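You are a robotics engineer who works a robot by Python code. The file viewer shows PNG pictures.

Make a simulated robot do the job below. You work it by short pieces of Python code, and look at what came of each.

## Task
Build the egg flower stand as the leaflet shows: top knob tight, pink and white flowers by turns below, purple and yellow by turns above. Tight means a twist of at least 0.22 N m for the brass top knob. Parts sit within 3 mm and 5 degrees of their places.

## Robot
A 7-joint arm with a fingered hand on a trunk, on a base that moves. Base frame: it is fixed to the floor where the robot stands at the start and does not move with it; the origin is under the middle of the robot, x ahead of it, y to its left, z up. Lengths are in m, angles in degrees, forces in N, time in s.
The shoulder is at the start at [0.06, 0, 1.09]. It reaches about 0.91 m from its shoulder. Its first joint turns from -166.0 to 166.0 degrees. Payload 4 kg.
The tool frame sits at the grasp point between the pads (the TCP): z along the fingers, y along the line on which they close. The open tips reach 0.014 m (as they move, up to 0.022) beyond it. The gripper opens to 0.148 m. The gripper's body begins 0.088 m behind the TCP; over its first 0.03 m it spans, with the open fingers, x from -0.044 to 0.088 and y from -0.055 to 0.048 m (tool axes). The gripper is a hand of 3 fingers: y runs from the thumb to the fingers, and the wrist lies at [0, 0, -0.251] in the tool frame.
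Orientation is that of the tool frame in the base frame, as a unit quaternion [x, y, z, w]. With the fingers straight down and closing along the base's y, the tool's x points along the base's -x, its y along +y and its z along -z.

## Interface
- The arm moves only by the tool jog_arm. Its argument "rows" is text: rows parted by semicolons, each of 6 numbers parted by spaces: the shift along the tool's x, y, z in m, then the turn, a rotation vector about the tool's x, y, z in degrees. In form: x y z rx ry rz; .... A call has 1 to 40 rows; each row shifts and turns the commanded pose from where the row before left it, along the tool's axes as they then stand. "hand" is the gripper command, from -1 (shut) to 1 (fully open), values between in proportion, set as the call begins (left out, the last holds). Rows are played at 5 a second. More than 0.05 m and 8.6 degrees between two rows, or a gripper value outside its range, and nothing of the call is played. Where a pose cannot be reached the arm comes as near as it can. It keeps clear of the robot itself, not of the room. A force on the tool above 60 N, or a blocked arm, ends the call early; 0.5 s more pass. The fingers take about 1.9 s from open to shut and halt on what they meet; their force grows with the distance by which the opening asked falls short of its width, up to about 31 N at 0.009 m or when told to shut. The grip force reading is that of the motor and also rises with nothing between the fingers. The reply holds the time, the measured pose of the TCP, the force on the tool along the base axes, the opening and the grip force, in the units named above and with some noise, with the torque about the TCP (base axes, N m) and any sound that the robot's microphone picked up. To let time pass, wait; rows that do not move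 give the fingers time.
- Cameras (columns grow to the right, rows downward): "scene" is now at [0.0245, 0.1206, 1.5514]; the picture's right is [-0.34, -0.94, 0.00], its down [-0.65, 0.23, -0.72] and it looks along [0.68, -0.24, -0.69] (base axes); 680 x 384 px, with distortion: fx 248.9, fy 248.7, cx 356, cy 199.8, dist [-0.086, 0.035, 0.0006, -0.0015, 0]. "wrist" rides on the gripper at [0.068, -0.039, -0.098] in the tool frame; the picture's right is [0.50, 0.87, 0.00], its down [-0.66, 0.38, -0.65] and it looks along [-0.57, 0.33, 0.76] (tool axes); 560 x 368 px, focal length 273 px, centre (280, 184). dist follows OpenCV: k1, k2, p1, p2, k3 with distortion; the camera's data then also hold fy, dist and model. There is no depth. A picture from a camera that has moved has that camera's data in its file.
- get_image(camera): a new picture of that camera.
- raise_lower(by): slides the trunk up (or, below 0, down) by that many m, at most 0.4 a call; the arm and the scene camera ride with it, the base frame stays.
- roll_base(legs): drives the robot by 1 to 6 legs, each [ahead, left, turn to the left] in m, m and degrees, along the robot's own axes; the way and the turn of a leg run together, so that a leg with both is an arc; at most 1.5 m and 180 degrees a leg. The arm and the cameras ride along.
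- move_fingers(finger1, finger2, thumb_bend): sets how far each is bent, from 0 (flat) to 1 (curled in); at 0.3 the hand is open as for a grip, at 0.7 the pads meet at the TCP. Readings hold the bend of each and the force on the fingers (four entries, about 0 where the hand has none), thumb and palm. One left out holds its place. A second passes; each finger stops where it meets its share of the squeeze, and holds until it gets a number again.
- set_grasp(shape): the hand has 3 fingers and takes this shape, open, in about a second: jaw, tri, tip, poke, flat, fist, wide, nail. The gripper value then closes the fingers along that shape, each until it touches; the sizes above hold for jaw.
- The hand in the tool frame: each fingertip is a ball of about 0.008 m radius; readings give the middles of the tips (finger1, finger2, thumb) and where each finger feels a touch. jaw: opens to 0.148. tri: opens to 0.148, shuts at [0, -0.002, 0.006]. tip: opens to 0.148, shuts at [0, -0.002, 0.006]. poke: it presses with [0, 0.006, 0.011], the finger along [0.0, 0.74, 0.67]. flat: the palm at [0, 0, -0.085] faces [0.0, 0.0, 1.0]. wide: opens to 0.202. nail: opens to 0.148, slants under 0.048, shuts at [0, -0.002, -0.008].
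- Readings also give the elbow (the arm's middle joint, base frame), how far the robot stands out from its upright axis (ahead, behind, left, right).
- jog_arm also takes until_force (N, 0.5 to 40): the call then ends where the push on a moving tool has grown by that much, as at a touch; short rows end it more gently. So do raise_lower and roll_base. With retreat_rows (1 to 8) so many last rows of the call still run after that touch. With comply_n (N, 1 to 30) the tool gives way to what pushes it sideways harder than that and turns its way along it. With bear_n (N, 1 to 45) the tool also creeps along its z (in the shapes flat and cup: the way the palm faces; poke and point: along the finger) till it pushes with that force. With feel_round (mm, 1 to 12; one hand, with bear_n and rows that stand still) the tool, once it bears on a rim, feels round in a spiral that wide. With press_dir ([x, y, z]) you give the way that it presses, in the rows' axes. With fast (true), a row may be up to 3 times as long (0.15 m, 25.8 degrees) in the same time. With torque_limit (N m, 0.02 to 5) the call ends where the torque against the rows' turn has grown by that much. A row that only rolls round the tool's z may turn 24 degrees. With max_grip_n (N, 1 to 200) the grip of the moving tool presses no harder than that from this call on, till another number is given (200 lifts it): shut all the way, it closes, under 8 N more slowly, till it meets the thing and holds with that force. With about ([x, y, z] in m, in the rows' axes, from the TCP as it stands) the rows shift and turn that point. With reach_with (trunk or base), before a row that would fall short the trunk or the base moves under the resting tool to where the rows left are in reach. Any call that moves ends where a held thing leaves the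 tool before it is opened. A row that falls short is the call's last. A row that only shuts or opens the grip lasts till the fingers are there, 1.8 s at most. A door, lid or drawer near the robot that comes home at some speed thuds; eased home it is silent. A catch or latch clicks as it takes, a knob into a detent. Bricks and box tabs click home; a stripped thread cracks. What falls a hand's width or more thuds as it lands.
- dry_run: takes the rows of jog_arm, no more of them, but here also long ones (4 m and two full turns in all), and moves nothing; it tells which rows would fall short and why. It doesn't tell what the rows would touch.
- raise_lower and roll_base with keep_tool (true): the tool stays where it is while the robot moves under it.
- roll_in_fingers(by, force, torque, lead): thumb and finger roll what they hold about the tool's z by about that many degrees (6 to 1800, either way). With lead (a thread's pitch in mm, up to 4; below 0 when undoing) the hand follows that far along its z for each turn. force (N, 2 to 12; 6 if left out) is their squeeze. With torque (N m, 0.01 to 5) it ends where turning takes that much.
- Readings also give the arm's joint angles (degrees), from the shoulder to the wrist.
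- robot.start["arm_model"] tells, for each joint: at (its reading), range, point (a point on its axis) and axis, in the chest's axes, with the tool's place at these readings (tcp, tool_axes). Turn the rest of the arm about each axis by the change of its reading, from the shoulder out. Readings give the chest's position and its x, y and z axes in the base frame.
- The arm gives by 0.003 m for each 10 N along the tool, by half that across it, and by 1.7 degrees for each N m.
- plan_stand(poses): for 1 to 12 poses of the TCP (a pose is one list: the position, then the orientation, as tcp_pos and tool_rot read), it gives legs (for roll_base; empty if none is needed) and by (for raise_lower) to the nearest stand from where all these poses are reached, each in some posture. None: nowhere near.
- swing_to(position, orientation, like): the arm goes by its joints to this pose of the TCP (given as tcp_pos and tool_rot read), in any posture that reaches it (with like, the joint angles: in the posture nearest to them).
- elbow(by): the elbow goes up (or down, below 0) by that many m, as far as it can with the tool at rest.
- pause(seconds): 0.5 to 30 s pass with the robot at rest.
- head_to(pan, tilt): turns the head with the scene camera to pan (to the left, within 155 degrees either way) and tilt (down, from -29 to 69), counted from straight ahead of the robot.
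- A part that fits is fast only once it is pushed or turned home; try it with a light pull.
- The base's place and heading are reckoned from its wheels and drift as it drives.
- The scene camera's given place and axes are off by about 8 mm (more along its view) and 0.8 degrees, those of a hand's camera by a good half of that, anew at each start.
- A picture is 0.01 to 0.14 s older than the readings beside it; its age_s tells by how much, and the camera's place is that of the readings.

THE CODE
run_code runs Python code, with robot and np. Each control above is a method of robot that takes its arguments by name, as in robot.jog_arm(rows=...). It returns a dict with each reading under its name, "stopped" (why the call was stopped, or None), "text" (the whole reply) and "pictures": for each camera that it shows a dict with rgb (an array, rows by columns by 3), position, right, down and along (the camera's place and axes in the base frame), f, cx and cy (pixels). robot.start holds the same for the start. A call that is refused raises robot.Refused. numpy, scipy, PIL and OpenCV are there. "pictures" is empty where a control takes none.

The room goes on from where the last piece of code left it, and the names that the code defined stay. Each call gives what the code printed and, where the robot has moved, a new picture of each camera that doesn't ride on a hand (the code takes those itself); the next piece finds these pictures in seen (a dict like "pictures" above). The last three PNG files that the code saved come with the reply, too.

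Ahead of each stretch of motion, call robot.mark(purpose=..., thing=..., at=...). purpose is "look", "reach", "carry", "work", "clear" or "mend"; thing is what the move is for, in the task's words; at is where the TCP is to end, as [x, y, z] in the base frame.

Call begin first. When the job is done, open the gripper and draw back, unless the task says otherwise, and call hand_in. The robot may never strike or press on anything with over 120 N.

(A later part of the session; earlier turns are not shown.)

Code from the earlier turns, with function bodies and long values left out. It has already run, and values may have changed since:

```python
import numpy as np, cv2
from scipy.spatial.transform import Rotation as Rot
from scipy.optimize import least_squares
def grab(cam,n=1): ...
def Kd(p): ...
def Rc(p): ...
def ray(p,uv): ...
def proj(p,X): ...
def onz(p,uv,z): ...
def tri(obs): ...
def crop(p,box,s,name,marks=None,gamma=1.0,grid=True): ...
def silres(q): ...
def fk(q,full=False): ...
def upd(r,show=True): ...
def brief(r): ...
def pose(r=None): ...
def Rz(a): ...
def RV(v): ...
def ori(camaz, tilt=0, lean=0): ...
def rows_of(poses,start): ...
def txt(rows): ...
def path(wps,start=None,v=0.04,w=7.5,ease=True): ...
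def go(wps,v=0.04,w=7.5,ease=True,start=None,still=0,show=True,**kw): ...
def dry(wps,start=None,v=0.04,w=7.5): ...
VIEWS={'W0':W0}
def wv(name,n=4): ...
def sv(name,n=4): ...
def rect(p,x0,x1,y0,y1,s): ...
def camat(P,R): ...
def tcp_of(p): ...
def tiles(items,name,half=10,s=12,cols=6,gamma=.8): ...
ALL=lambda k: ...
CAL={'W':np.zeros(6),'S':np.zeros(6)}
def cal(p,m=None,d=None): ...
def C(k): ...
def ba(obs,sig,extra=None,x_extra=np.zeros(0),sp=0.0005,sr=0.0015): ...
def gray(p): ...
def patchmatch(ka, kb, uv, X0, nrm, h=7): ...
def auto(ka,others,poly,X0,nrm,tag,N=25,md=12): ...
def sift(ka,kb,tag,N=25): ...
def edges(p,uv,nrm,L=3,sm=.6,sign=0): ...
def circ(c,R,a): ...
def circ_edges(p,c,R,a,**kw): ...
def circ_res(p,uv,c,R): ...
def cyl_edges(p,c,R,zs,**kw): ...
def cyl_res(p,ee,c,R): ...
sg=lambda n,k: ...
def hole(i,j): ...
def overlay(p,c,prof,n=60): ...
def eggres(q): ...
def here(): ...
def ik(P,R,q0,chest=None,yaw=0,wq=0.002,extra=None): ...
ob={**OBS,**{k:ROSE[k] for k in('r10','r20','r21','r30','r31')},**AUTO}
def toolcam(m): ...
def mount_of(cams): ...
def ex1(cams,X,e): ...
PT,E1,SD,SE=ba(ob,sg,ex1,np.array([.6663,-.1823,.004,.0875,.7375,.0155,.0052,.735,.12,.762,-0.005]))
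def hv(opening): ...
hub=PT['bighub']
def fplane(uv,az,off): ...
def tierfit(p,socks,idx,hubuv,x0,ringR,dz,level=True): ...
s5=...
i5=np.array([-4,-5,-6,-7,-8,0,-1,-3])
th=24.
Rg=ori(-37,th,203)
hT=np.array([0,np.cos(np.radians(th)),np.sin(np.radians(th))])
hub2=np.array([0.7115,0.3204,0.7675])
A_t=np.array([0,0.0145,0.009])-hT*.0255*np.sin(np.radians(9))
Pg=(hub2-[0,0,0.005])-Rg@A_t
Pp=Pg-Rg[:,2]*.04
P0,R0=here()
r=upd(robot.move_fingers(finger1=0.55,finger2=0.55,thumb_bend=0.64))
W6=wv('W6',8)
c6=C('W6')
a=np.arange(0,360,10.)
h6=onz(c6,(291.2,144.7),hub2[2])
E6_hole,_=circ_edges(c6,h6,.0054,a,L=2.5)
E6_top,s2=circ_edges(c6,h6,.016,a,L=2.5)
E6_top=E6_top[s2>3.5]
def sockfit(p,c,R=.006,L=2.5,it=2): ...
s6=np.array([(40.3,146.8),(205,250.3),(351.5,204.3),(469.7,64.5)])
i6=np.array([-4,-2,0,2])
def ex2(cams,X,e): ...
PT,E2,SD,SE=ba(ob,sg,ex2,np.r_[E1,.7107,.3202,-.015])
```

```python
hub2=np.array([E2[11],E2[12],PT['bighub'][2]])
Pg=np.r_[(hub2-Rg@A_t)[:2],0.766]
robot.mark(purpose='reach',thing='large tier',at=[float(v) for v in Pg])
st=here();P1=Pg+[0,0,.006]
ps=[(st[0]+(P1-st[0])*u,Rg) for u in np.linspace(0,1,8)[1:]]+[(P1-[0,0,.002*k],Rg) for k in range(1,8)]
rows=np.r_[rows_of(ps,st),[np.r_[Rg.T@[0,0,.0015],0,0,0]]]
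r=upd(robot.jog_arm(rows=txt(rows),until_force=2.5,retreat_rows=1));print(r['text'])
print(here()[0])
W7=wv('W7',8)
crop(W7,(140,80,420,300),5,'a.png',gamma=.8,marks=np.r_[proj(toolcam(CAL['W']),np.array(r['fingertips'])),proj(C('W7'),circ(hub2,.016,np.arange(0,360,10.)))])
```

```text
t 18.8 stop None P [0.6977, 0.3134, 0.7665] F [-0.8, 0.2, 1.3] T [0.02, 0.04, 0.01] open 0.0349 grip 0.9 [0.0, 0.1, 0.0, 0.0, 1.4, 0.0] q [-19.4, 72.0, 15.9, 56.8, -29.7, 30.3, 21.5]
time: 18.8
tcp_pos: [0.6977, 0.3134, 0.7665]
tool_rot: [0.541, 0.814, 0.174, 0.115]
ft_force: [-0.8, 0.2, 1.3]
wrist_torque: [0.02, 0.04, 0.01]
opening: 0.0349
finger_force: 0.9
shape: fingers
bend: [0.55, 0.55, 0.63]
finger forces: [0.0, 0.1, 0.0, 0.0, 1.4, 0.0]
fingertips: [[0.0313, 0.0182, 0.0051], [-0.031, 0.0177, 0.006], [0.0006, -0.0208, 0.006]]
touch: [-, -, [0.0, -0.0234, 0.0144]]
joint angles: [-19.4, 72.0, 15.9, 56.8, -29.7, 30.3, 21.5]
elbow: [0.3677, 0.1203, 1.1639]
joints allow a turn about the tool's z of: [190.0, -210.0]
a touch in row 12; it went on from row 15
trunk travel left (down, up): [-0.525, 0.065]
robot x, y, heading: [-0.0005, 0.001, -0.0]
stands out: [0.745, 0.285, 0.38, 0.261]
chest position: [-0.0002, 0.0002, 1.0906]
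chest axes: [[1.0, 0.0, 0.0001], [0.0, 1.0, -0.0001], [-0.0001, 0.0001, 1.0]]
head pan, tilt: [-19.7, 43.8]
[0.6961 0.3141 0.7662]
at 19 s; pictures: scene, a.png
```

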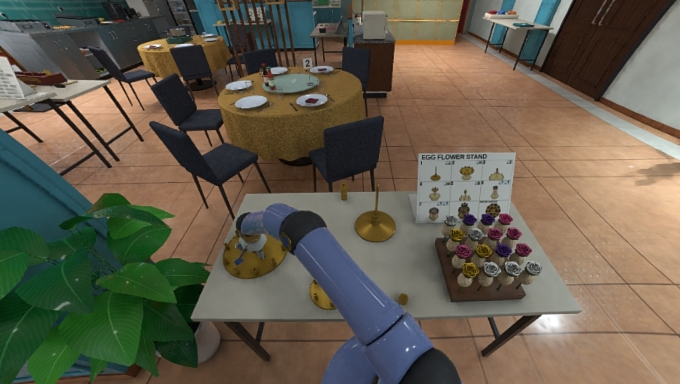

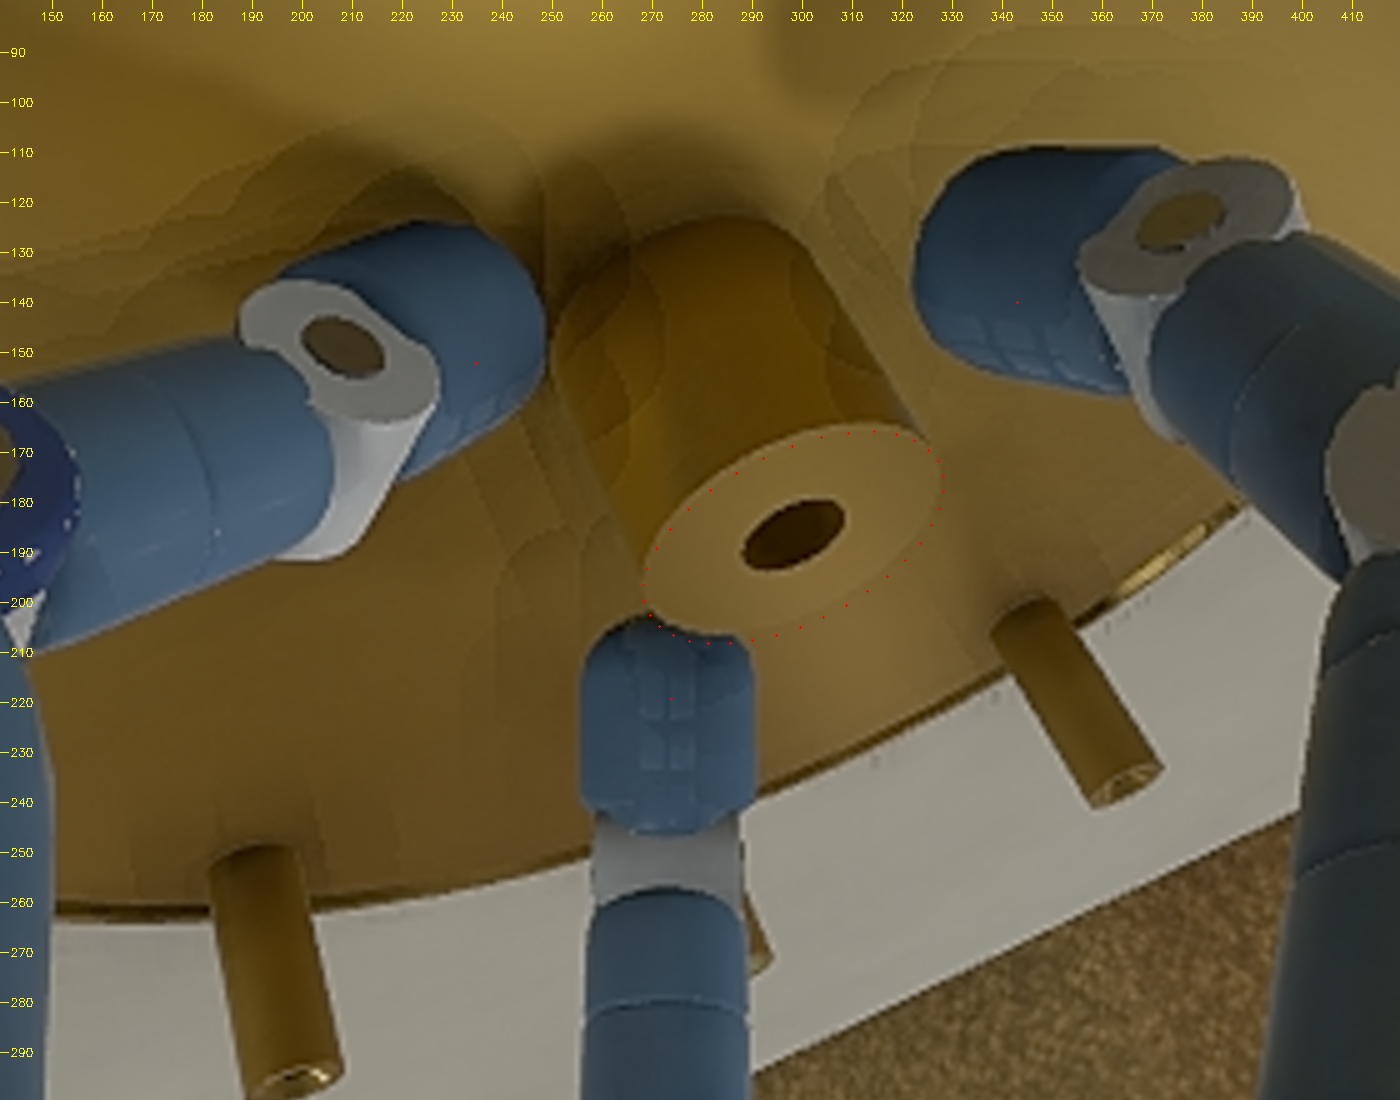

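```python
st=here();d=np.array([np.cos(np.radians(23)),np.sin(np.radians(23)),0])
r=go([(st[0]+d*.0025+[0,0,.0012],st[1])],start=st,ease=False);print(r['fingertips'],r.get('touch'))
r=upd(robot.move_fingers(finger1=0.70,finger2=0.70,thumb_bend=0.67));print(r['text'])
W8=wv('W8',8);print(here()[0])
crop(W8,(140,80,420,300),5,'a.png',gamma=.8,marks=np.r_[proj(toolcam(CAL['W']),np.array(r['fingertips'])),proj(C('W8'),circ(hub2,.016,np.arange(0,360,10.)))])
```

```text
t 19.5 stop None P [0.6995, 0.3156, 0.7681] F [0.4, 0.3, 0.1] T [-0.02, 0.01, 0.01] open 0.0338 grip 0.0 [0.1, 0.0, 0.0, 0.0, 0.1, 0.1] q [-19.5, 72.4, 16.1, 55.8, -29.6, 31.0, 21.3]
   err mm [1.0955 0.4881 0.7086] deg [ 0.055  -0.0155  0.161 ]
[[0.0313, 0.0182, 0.0051], [-0.031, 0.0177, 0.006], [0.0002, -0.0201, 0.0042]] None
t 20.8 stop None P [0.6981, 0.316, 0.7689] F [-3.3, -0.7, 3.8] T [0.03, -0.05, -0.02] open 0.017 grip 12.2 [7.9, 7.7, 0.1, 0.0, 7.3, 0.0] q [-19.5, 72.2, 16.1, 55.9, -29.6, 30.9, 21.3]
time: 20.8
tcp_pos: [0.6981, 0.316, 0.7689]
tool_rot: [0.542, 0.814, 0.174, 0.117]
ft_force: [-3.3, -0.7, 3.8]
mean force: [-1.6, -0.25, 1.65]
wrist_torque: [0.03, -0.05, -0.02]
opening: 0.017
finger_force: 12.2
shape: fingers
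bend: [0.61, 0.59, 0.67]
finger forces: [7.9, 7.7, 0.1, 0.0, 7.3, 0.0]
fingertips: [[0.0201, 0.0109, 0.0111], [-0.0206, 0.0126, 0.0102], [0.0, -0.0135, 0.0061]]
touch: [[0.0138, 0.0089, 0.01], [-0.0158, 0.0089, 0.0112], [-0.0015, -0.0088, 0.0099]]
joint angles: [-19.5, 72.2, 16.1, 55.9, -29.6, 30.9, 21.3]
elbow: [0.3674, 0.1202, 1.1604]
trunk travel left (down, up): [-0.525, 0.065]
robot x, y, heading: [-0.0005, 0.001, -0.0]
stands out: [0.738, 0.285, 0.37, 0.261]
chest position: [-0.0005, 0.0001, 1.0906]
chest axes: [[1.0, 0.0001, 0.0003], [-0.0001, 1.0, 0.0], [-0.0003, 0.0, 1.0]]
head pan, tilt: [-19.7, 43.8]
[0.6984 0.3154 0.7693]
at 21 s; pictures: scene, a.png
```

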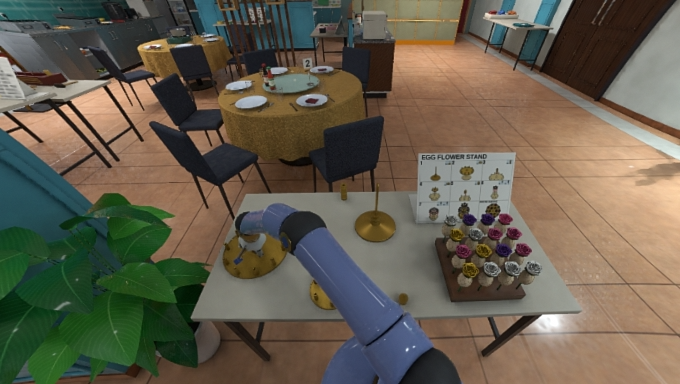

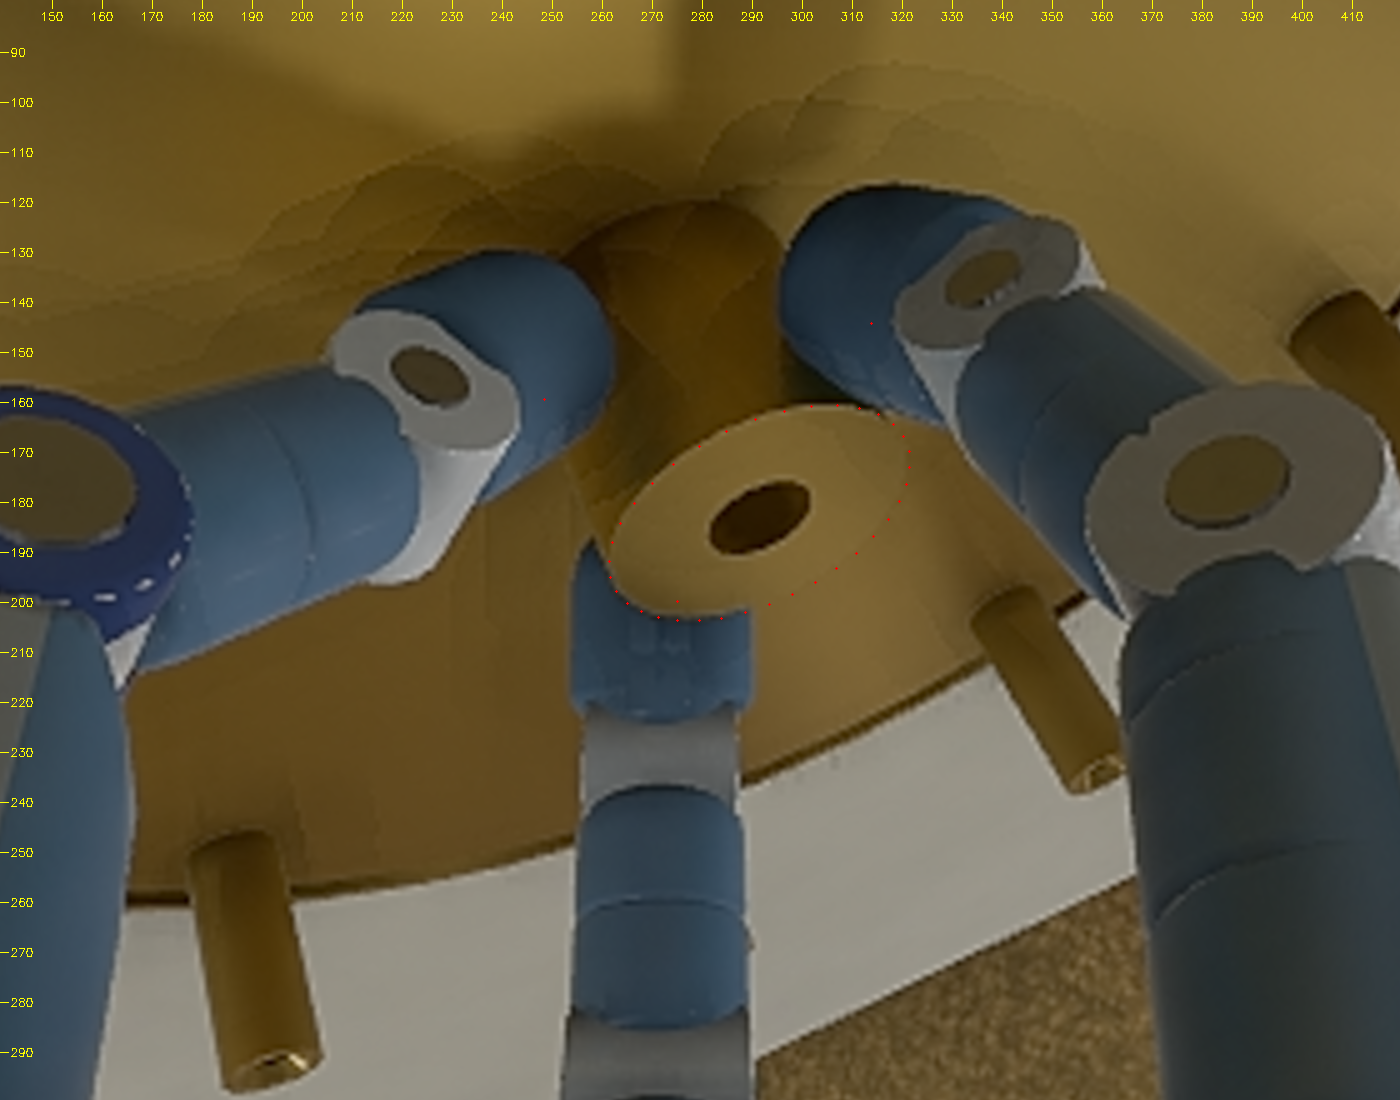

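```python
robot.mark(purpose='carry',thing='large tier',at=[0.653,-0.182,0.84])
st=here()
r=go([(st[0]+[0,0,.035],st[1])],start=st,v=.008,still=3);print(r['text'])
W9=wv('W9',8);print(here()[0])
crop(W9,(0,0,560,368),2.5,'a.png',gamma=.8)
```

```text
t 23.6 stop None P [0.6994, 0.3168, 0.8025] F [0.9, -0.6, -6.9] T [0.0, 0.09, 0.0] open 0.0148 grip 10.6 [6.7, 7.4, 0.0, 0.0, 6.9, 0.0] q [-18.9, 68.2, 16.9, 57.7, -28.7, 33.4, 20.5]
   err mm [ 0.9793  1.428  -1.8128] deg [-0.1941  0.2393  0.2319]
time: 23.6
tcp_pos: [0.6994, 0.3168, 0.8025]
tool_rot: [0.541, 0.815, 0.173, 0.115]
ft_force: [0.9, -0.6, -6.9]
mean force: [0.0, 0.21, -7.35]
wrist_torque: [0.0, 0.09, 0.0]
opening: 0.0148
finger_force: 10.6
shape: fingers
bend: [0.61, 0.59, 0.65]
finger forces: [6.7, 7.4, 0.0, 0.0, 6.9, 0.0]
fingertips: [[0.0188, 0.0101, 0.0113], [-0.0219, 0.0116, 0.0115], [0.0, -0.0117, 0.0025]]
touch: [[0.0135, 0.0078, 0.0102], [-0.0169, 0.009, 0.0108], [-0.0025, -0.0074, 0.0053]]
joint angles: [-18.9, 68.2, 16.9, 57.7, -28.7, 33.4, 20.5]
elbow: [0.3635, 0.1126, 1.1822]
joints allow a turn about the tool's z of: [190.0, -210.0]
trunk travel left (down, up): [-0.525, 0.065]
robot x, y, heading: [-0.0005, 0.001, -0.0]
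stands out: [0.738, 0.285, 0.37, 0.261]
chest position: [0.0011, 0.0009, 1.0905]
chest axes: [[1.0, 0.0, -0.0007], [0.0, 1.0, -0.0003], [0.0007, 0.0003, 1.0]]
head pan, tilt: [-19.7, 43.8]
[0.6995 0.3155 0.8034]
at 24 s; pictures: scene, a.png
```

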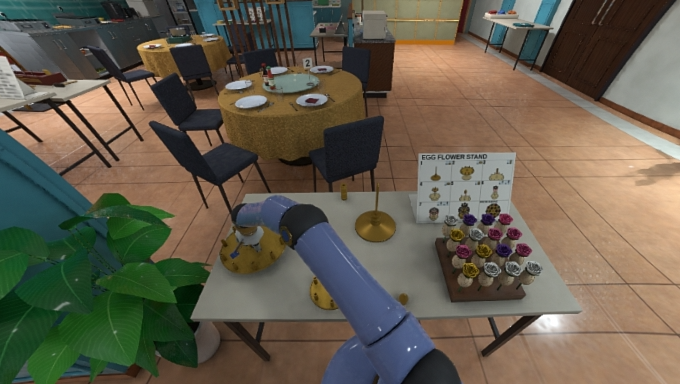

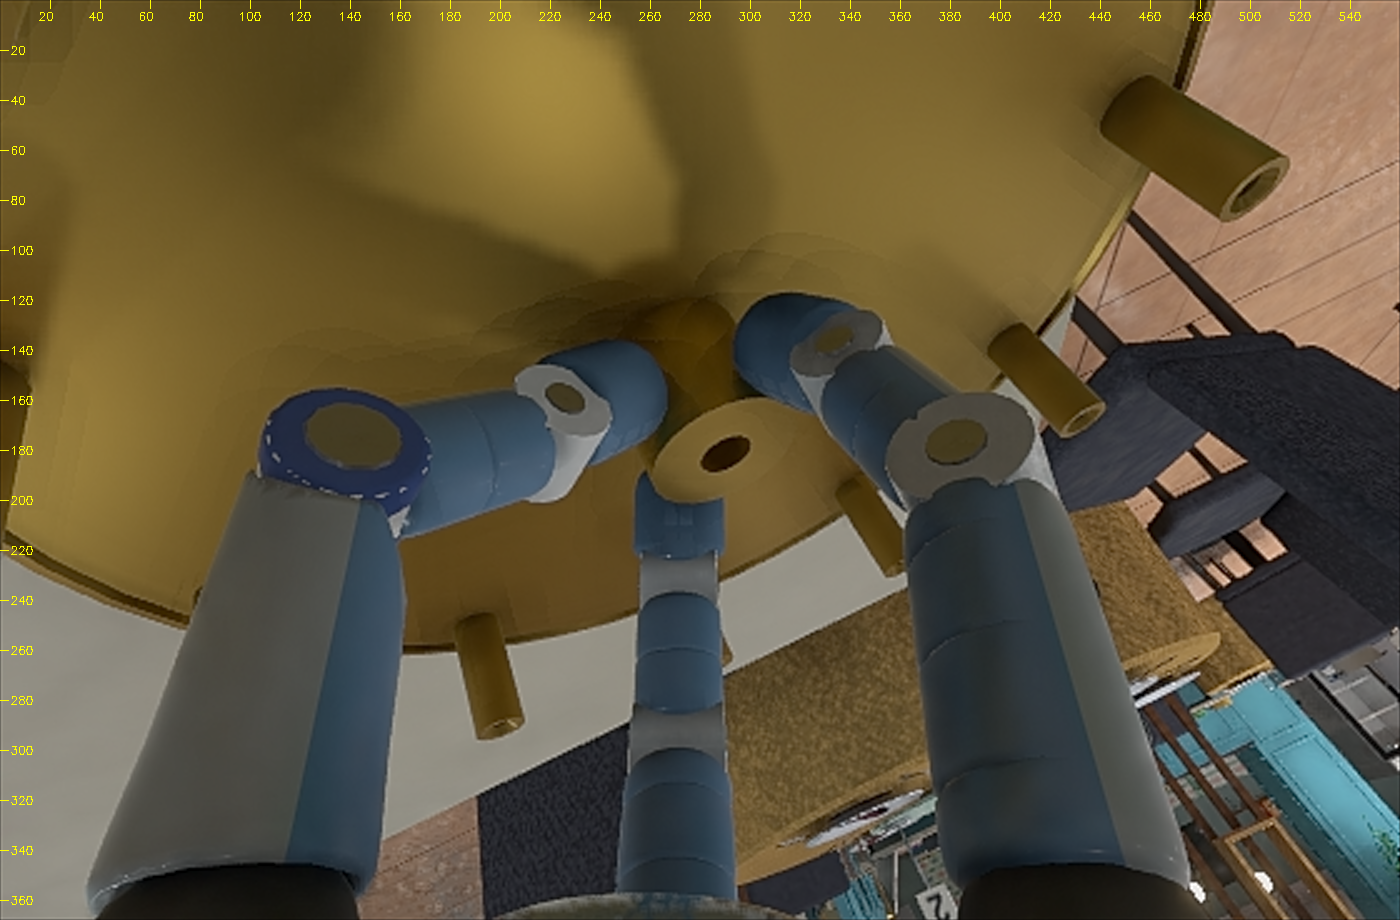

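```python
def local(p,c,R):
    # camera expressed in an object's frame
    q=dict(p);M=Rc(p)@R;q.update(position=R.T@(p['position']-c),right=M[0],down=M[1],along=M[2]);return q
def fit_circles(p,c,R,circles,it=3,L=(5,3,2),free=(0,1,2,3,4,5),smin=3,prior=None):
    # circles: (centre, radius, angles); returns pose, edge points
    c=np.array(c,float)
    for k in range(it):
        q=local(p,c,R);E=[]
        for cc,rr,aa in circles:
            if callable(aa): aa=aa(q,np.array(cc))
            u=proj(q,circ(cc,rr,aa));ok=(u[:,0]>4)&(u[:,0]<555)&(u[:,1]>4)&(u[:,1]<363)
            if ok.sum()==0: E.append(np.zeros((0,2)));continue
            e,s=circ_edges(q,np.array(cc,float),rr,aa[ok],L=L[min(k,len(L)-1)]);E.append(e[s>smin])
        def f(y):
            x=np.zeros(6);x[list(free)]=y;q=local(p,c+x[:3],Rot.from_rotvec(x[3:]*10).as_matrix()@R)
            return np.concatenate([circ_res(q,e,np.array(cc,float),rr) for e,(cc,rr,aa) in zip(E,circles) if len(e)]+[y*5])
        s=least_squares(f,np.zeros(len(free)),loss='cauchy',f_scale=.4,x_scale=1e-3);x=np.zeros(6);x[list(free)]=s.x
        c=c+x[:3];R=Rot.from_rotvec(x[3:]*10).as_matrix()@R
    return c,R,np.concatenate(E),np.median(np.abs(s.fun))
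def far(q,cc,w=95,st=12):
    d=cc[:2]-q['position'][:2];return np.degrees(np.arctan2(d[1],d[0]))+np.arange(-w,w+1,st*1.)
ringR=E2[8];sdz=E2[9]-PT['bighub'][2]
# socket outer radius from the close view
q=local(C('W6'),hub2,Rz(-1.46));cc=circ([0,0,sdz],ringR,np.array([-144.]))[0]
e,s=circ_edges(q,cc,.006,np.arange(0,360,15.),L=4);X=onz(q,e[s>3],sdz);print('socket R',np.linalg.norm(X-X.mean(0),axis=1).mean(),X.mean(0)-cc)
e,s=circ_edges(q,cc,.0043,np.arange(0,360,15.),L=2.5);X=onz(q,e[s>3],sdz);print('funnel R',np.linalg.norm(X-X.mean(0),axis=1).mean(),X.mean(0)-cc)
c9=C('W9');s9=np.array([(199.7,290.3),(434,165.5),(502,75)]);i9=np.array([-2,1,2])
x,res=tierfit(c9,s9,i9,np.array((290.3,181)),np.r_[hub2+[0,0,.035],-1.5],ringR,sdz,False);print(x,res)
def bigcirc(idx): return [((0,0,0),.0054,np.arange(0,360,20.)),((0,0,0),.0159,np.arange(0,360,12.))]+[(circ([0,0,sdz],ringR,np.array([36.*i]))[0],.0062,far) for i in idx]
c,R,E,m=fit_circles(c9,x[:3],RV([x[4],x[5],0])@Rz(x[3]),bigcirc(i9),L=(2.5,2,2));print(c,Rot.from_matrix(R).as_rotvec(degrees=True),m)
crop(W9,(160,40,540,310),3.8,'a.png',gamma=.8,marks=E)
P,Rt=tcp_of(W9);print(Rt.T@(c-P),Rt.T@R[:,2])
```

```text
socket R 0.004846447133909136 [0.001  0.0001 0.    ]
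funnel R 0.004854911966630675 [ 0.0001 -0.0002  0.    ]
[ 0.7102  0.3192  0.8032  0.5711 -0.9117  2.4891] [ 0.4679 -0.1402 -1.0385  1.0156  0.3957 -0.6405  0.0048  0.0152 -0.0009  0.0025]
[0.7099 0.3191 0.8034] [-1.0114  1.8952  0.3289] 0.10400847227585577
[-0.0007  0.01    0.0044] [ 0.0042  0.4397 -0.8982]
at 24 s; pictures: a.png
```

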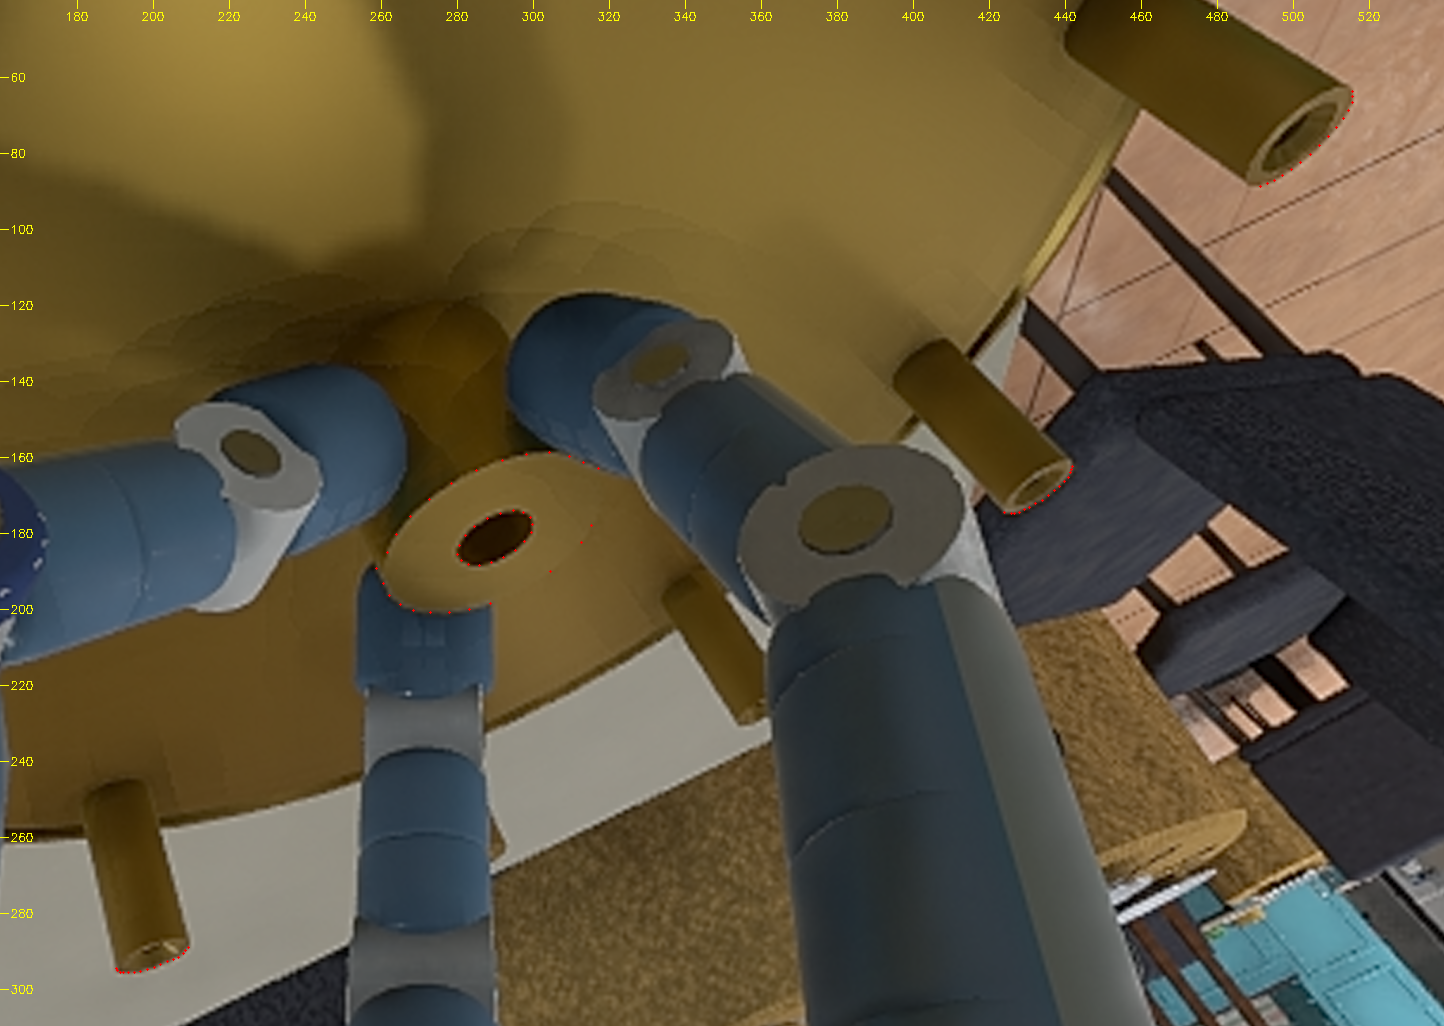

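```python
def held(p,c,R):
    P,Rt=tcp_of(p);return Rt.T@(c-P),Rt.T@R
def place_pose(h,c,R):
    Rt=R@h[1].T;return np.array(c)-Rt@h[0],Rt
H=held(W9,c,R)
rodxy=np.array([E2[0],E2[1]])
Pm,Rm=place_pose(H,[0.665,0.07,1.03],Rz(-18));Pe,Re=place_pose(H,np.r_[rodxy,1.03],Rz(-34))
st=here()
dry([((0.695,0.26,0.93),place_pose(H,[0,0,0],Rz(-6))[1]),(Pm,Rm),(Pe,Re),(Pe-[0,0,.19],Re)],start=st)
r=go([((0.69,0.25,0.93),place_pose(H,[0,0,0],Rz(-6))[1]),(Pm,Rm)],start=st,v=.028,w=4,still=2);print(r['fingertips'],r.get('touch'),r.get('mean force'))
W10=wv('W10',8);P,Rt=tcp_of(W10)
c,R,E,m=fit_circles(C('W10'),P+Rt@H[0],Rt@H[1],bigcirc(i9));print(c,Rot.from_matrix(R).as_rotvec(degrees=True),m)
H2=held(W10,c,R);print(H2[0],H2[1][:,2],H[0],H[1][:,2])
crop(W10,(0,0,560,368),2.5,'a.png',gamma=.8,marks=np.r_[E,[proj(C('W10'),PT['rodtip'])]])
```

```text
21 every row is in reach
fingertips at the last pose, as now bent (base frame): [[0.674, -0.164, 0.834], [0.668, -0.205, 0.833], [0.647, -0.178, 0.831]]
t 27.3 stop None P [0.6552, 0.0704, 1.0303] F [-0.8, 0.2, -7.6] T [-0.01, 0.07, -0.03] open 0.0143 grip 10.6 [6.7, 7.8, 0.0, 0.0, 7.1, 0.0] q [7.1, 28.0, 19.3, 90.9, -16.9, 37.1, 14.7]
   err mm [1.1807 0.5301 0.7172] deg [ 0.1768 -0.0866  0.474 ]
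[[0.0186, 0.0085, 0.0109], [-0.0229, 0.0119, 0.0116], [0.0, -0.0117, 0.0025]] [[0.0131, 0.0081, 0.0093], [-0.0176, 0.0094, 0.0107], [-0.0021, -0.0074, 0.0045]] [-0.19, -0.18, -7.61]
[0.6674 0.0688 1.0292] [ -0.6427   0.383  -17.0418] 0.2095895102355541
[-0.0019  0.0104  0.0064] [ 0.0166  0.4474 -0.8942] [-0.0007  0.01    0.0044] [ 0.0042  0.4397 -0.8982]
at 27 s; pictures: scene, a.png
```

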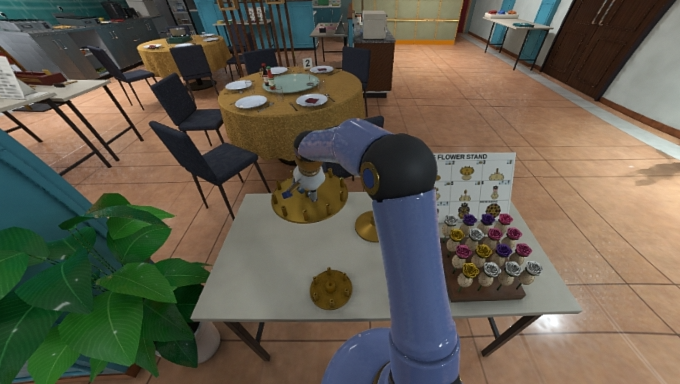

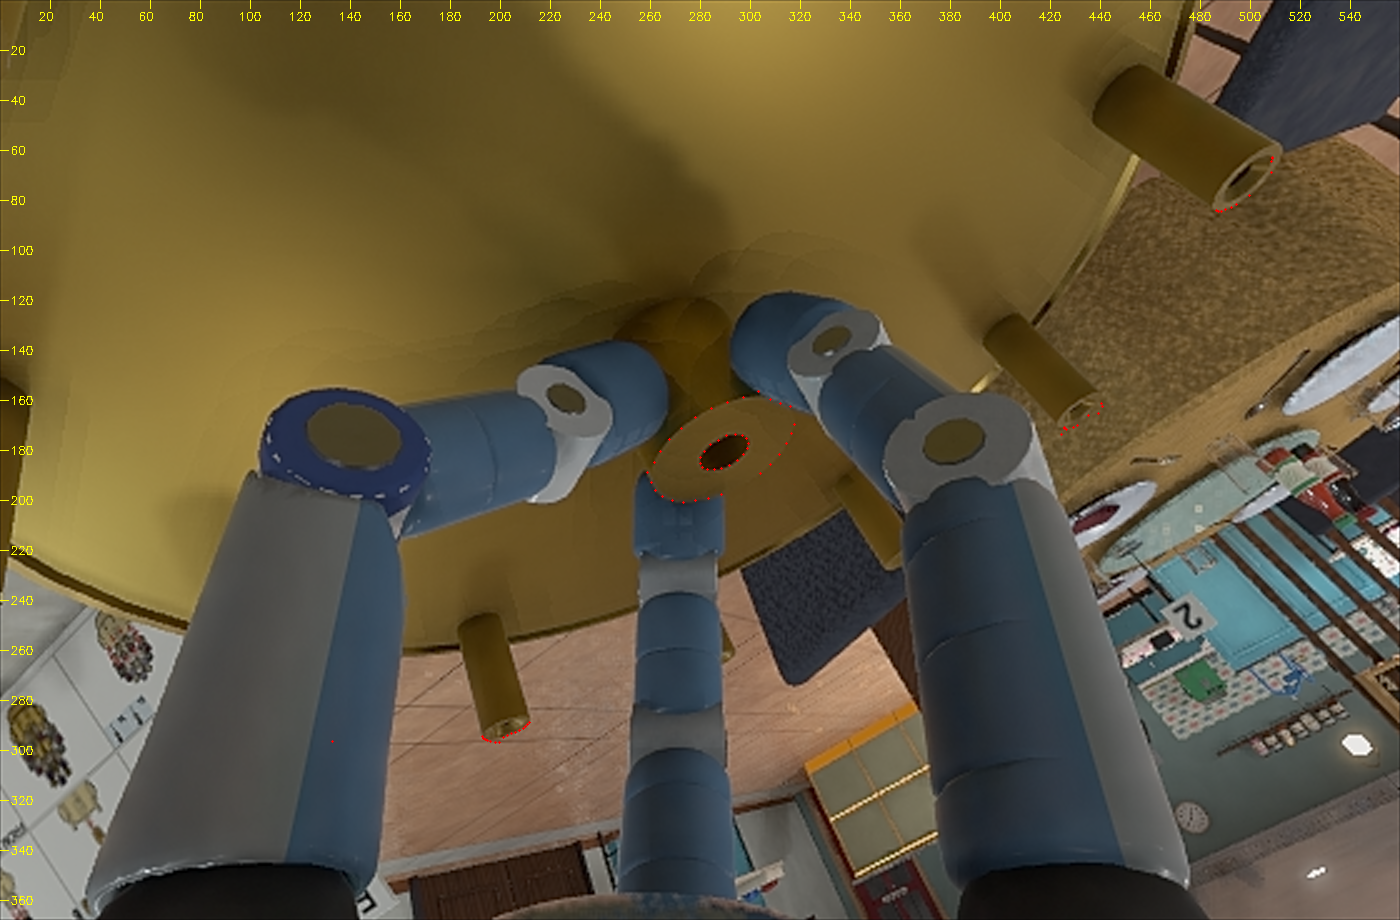

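```python
q7=local(C('W7'),hub2+[0,0,0],Rz(-1.46))
q6=local(C('W6'),hub2,Rz(-1.46))
aa=np.r_[np.arange(-82,-78,2.),np.arange(-66,-46,3.),np.arange(-22,-4,3.),np.arange(62,84,3.)]
for z in (-0.034,-0.030,-0.028):
    e,s=circ_edges(q6,np.array([0,0,z]),.129,aa,L=5,sign=np.array([0,0,1.]));X=onz(q6,e,z);print(z,np.linalg.norm(X[:,:2],axis=1).round(4))
s10=np.array([(202.2,290.8),(432,164.5),(499,71)])
tiles([('s%d'%i,W10,u) for i,u in enumerate(s10)]+[('s%d'%i,W9,u) for i,u in enumerate(s9)],'a.png',half=20,s=9,cols=3)
crop(W6,(140,150,380,260),6,'b.png',marks=e)
```

```text
-0.034 [0.1351 0.1359 0.1331 0.1369 0.1377 0.1373 0.1379 0.1379 0.1384 0.138  0.1385 0.1385 0.1385 0.1387 0.1382 0.1345 0.1287 0.1339 0.1325 0.132  0.1319 0.1317
 0.1323]
-0.03 [0.131  0.1305 0.1256 0.1309 0.1313 0.1308 0.1311 0.1311 0.1314 0.1306 0.1308 0.1308 0.1308 0.1312 0.1308 0.1301 0.1315 0.1316 0.1303 0.13   0.1299 0.1299
 0.1289]
-0.028 [0.1285 0.1281 0.1226 0.1278 0.1281 0.1277 0.1277 0.1279 0.1278 0.1268 0.127  0.127  0.127  0.1274 0.127  0.1277 0.1337 0.1295 0.1281 0.1278 0.128  0.1281
 0.1272]
at 27 s; pictures: a.png, b.png
```

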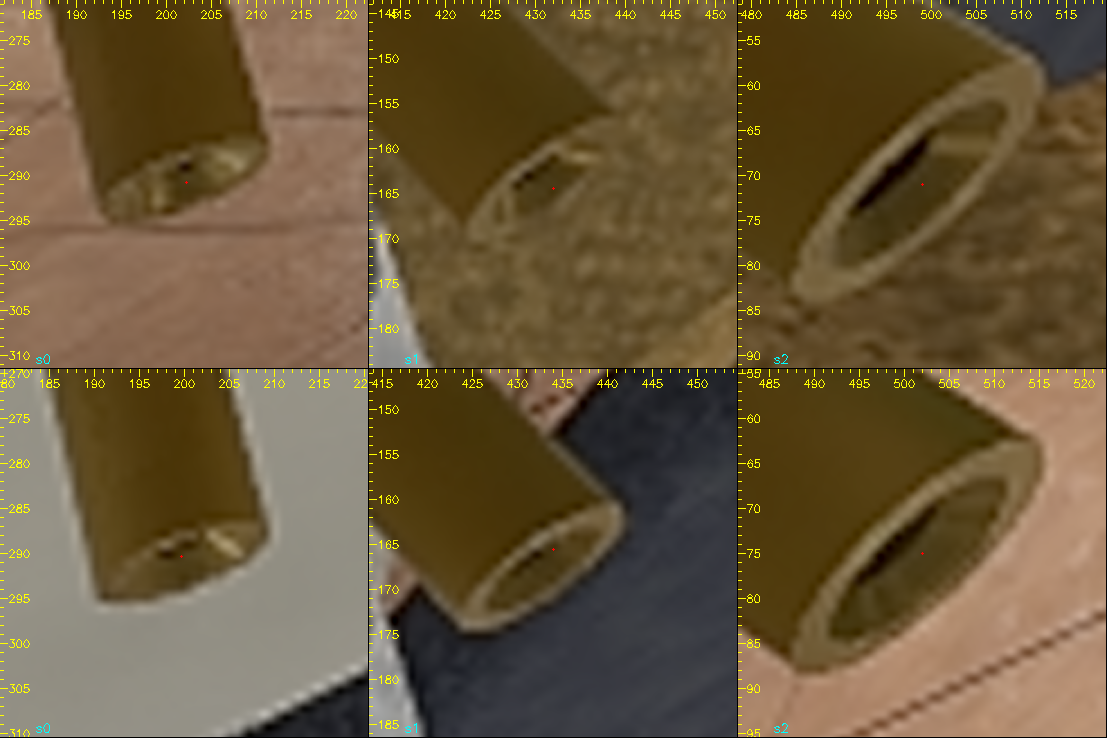

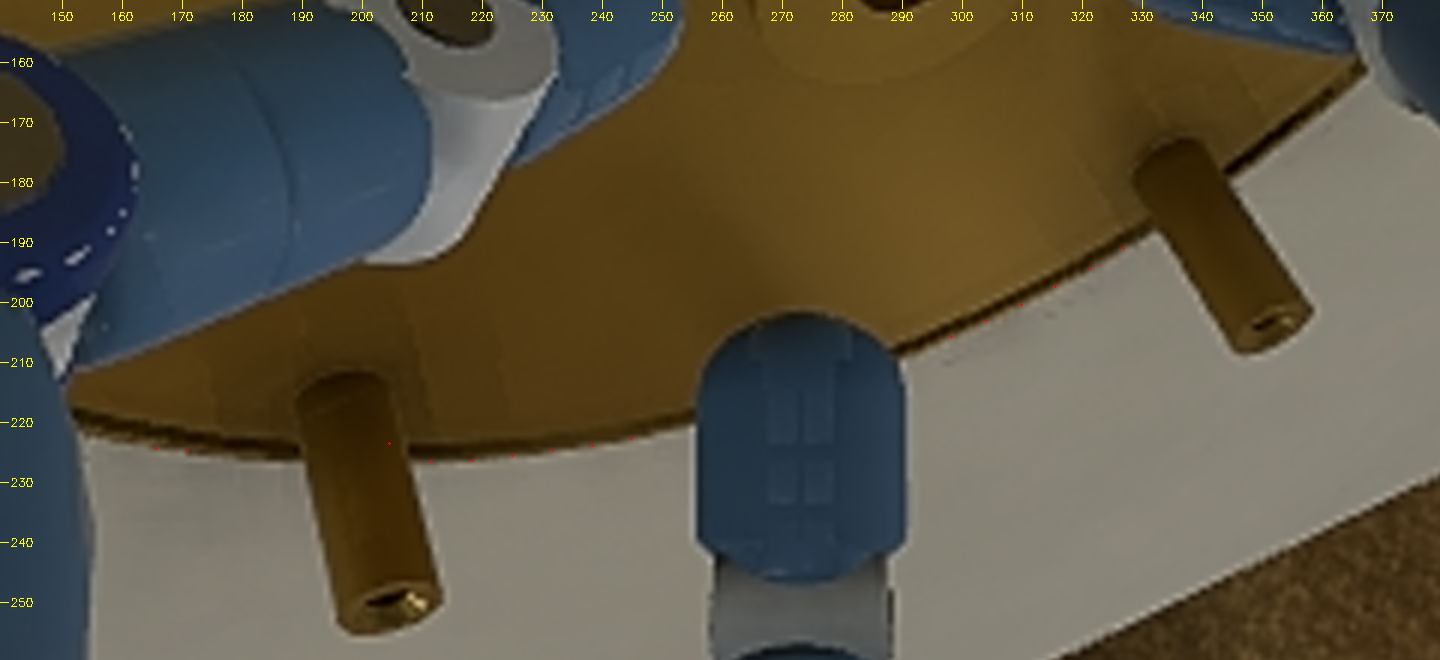

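```python
for k,s_,hu in [('W9',[(199.7,290.9),(433.0,167.3),(501.5,75.5)],(290.1,181.1)),('W10',[(201.8,290.7),(431.0,163.2),(498.6,70.6)],(289.6,180.6))]:
    P,Rt=tcp_of(VIEWS[k]);x,res=tierfit(C(k),np.array(s_),i9,np.array(hu),np.r_[P+Rt@H[0],0 if k=='W9' else -17],ringR,sdz,False)
    Hk=held(VIEWS[k],x[:3],RV([x[4],x[5],0])@Rz(x[3]));print(k,x,res.round(1),Hk[0],Hk[1][:,2])
H=Hk
Pe,Re=place_pose(H,np.r_[rodxy,1.028],Rz(-34))
r=go([(Pe,Re)],start=here(),v=.025,w=4,still=2);print(r['fingertips'],r.get('touch'),r.get('mean force'))
W11=wv('W11',8);P,Rt=tcp_of(W11);print((P-Pe)*1e3,np.degrees(Rot.from_matrix(Rt@Re.T).as_rotvec()))
pp=proj(C('W11'),P+Rt@H[0]+np.r_[circ([0,0,sdz],ringR,36.*i9),[[0,0,0]]]@(Rt@H[1]).T);print(pp)
tiles([('s%d'%i,W11,u) for i,u in enumerate(pp)],'a.png',half=20,s=9,cols=4)
```

```text
W9 [ 0.7103  0.3191  0.8031  0.38   -1.0229  2.0632] [ 0.1 -0.1 -0.2  0.3  0.1 -0.2  0.   0.  -0.   0. ] [-0.0009  0.0102  0.0049] [ 0.0032  0.4422 -0.8969]
W10 [  0.6665   0.0697   1.03   -16.8103  -0.0847   1.4525] [-0.1 -0.   0.1 -0.  -0.1  0.   0.   0.  -0.   0. ] [-0.001   0.01    0.0053] [ 0.0066  0.4621 -0.8868]
t 30.4 stop None P [0.6529, -0.18, 1.0278] F [0.2, 0.3, -7.0] T [0.03, 0.09, 0.0] open 0.0141 grip 11.3 [6.6, 7.9, 0.0, 0.1, 7.2, 0.1] q [30.3, 30.5, 17.5, 87.5, -11.0, 35.6, 2.6]
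   err mm [-0.9613 -1.3183 -0.2928] deg [-0.2785 -0.1436  0.1342]
[[0.0186, 0.0085, 0.0109], [-0.0229, 0.0119, 0.0116], [0.0, -0.0117, 0.0025]] [[0.0127, 0.0073, 0.0096], [-0.0184, 0.0091, 0.0113], [-0.0025, -0.0073, 0.0048]] [0.22, -0.16, -7.31]
[-1.3128 -0.762  -0.4753] [-0.1975 -0.2438 -0.0113]
[[201.7206 290.6702]
 [431.1119 163.1543]
 [498.5341  70.6028]
 [289.6109 180.6128]]
at 30 s; pictures: scene, a.png
```

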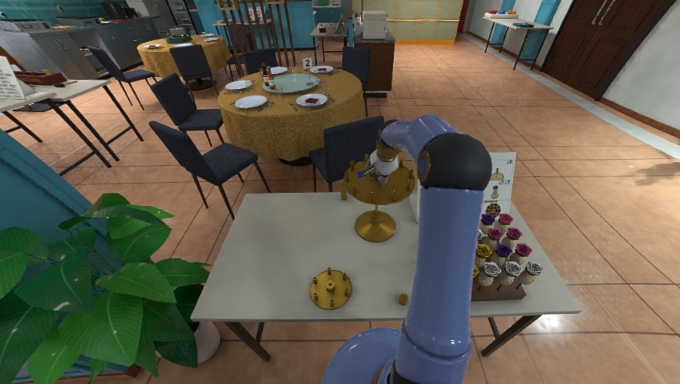

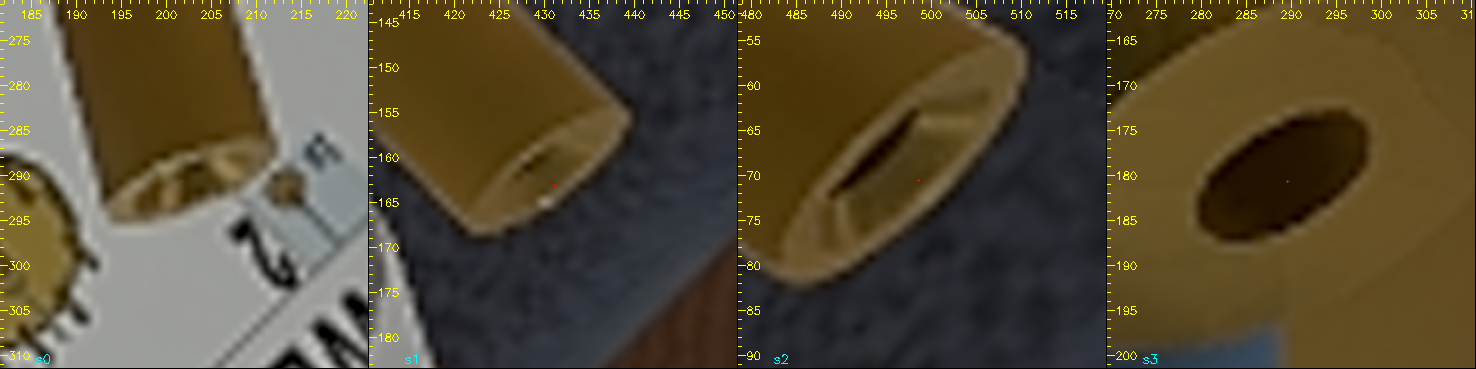

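```python
P,Rt=tcp_of(W11);x,res=tierfit(C('W11'),np.array([(202.6,290.6),(430.3,161.5),(497.0,68.3)]),i9,np.array((289.1,180.1)),np.r_[P+Rt@H[0],-34],ringR,sdz,False);print(x,res.round(1))
H=held(W11,x[:3],RV([x[4],x[5],0])@Rz(x[3]));print(H[0],H[1][:,2])
Pe,Re=place_pose(H,np.r_[rodxy,1.021],Rz(-34))
ps=[(Pe,Re)]+[(Pe-[0,0,.004*k],Re) for k in range(1,15)]
r=upd(robot.jog_arm(rows=txt(rows_of(ps,(P,Rt))),until_force=3));print(r['text'])
W12=wv('W12',6);P,Rt=tcp_of(W12);print(P-ps[-1][0])
crop(W12,(0,0,560,368),2.5,'a.png',gamma=.8)
```

```text
[  0.6634  -0.183    1.0272 -33.6891  -0.3299   0.136 ] [-0.1  0.   0.2 -0.1 -0.1  0.1  0.   0.  -0.   0. ]
[-0.0011  0.0098  0.0057] [ 0.0103  0.4673 -0.884 ]
t 33.8 stop None P [0.6533, -0.1783, 0.9653] F [0.1, 1.4, -7.0] T [0.08, 0.07, 0.02] open 0.014 grip 10.5 [7.6, 7.3, 0.0, 0.1, 6.8, 0.1] q [28.7, 35.1, 15.2, 91.6, -12.2, 27.0, 4.4]
time: 33.8
tcp_pos: [0.6533, -0.1783, 0.9653]
tool_rot: [0.761, 0.603, 0.154, 0.183]
ft_force: [0.1, 1.4, -7.0]
wrist_torque: [0.08, 0.07, 0.02]
opening: 0.014
finger_force: 10.5
shape: fingers
bend: [0.61, 0.58, 0.66]
finger forces: [7.6, 7.3, 0.0, 0.1, 6.8, 0.1]
fingertips: [[0.0186, 0.0085, 0.0109], [-0.022, 0.012, 0.0119], [-0.0003, -0.0105, 0.0029]]
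touch: [[0.014, 0.0087, 0.0102], [-0.0159, 0.0098, 0.0112], [-0.0016, -0.007, 0.0051]]
joint angles: [28.7, 35.1, 15.2, 91.6, -12.2, 27.0, 4.4]
elbow: [0.2584, -0.0995, 1.347]
joints allow a turn about the tool's z of: [220.0, -210.0]
trunk travel left (down, up): [-0.525, 0.065]
robot x, y, heading: [-0.0005, 0.001, -0.0]
stands out: [0.686, 0.285, 0.315, 0.261]
chest position: [0.0008, -0.0014, 1.0896]
chest axes: [[1.0, 0.0001, -0.0007], [-0.0001, 1.0, 0.0], [0.0007, 0.0, 1.0]]
head pan, tilt: [-19.7, 43.8]
[0.0005 0.0016 0.0008]
at 34 s; pictures: scene, a.png
```

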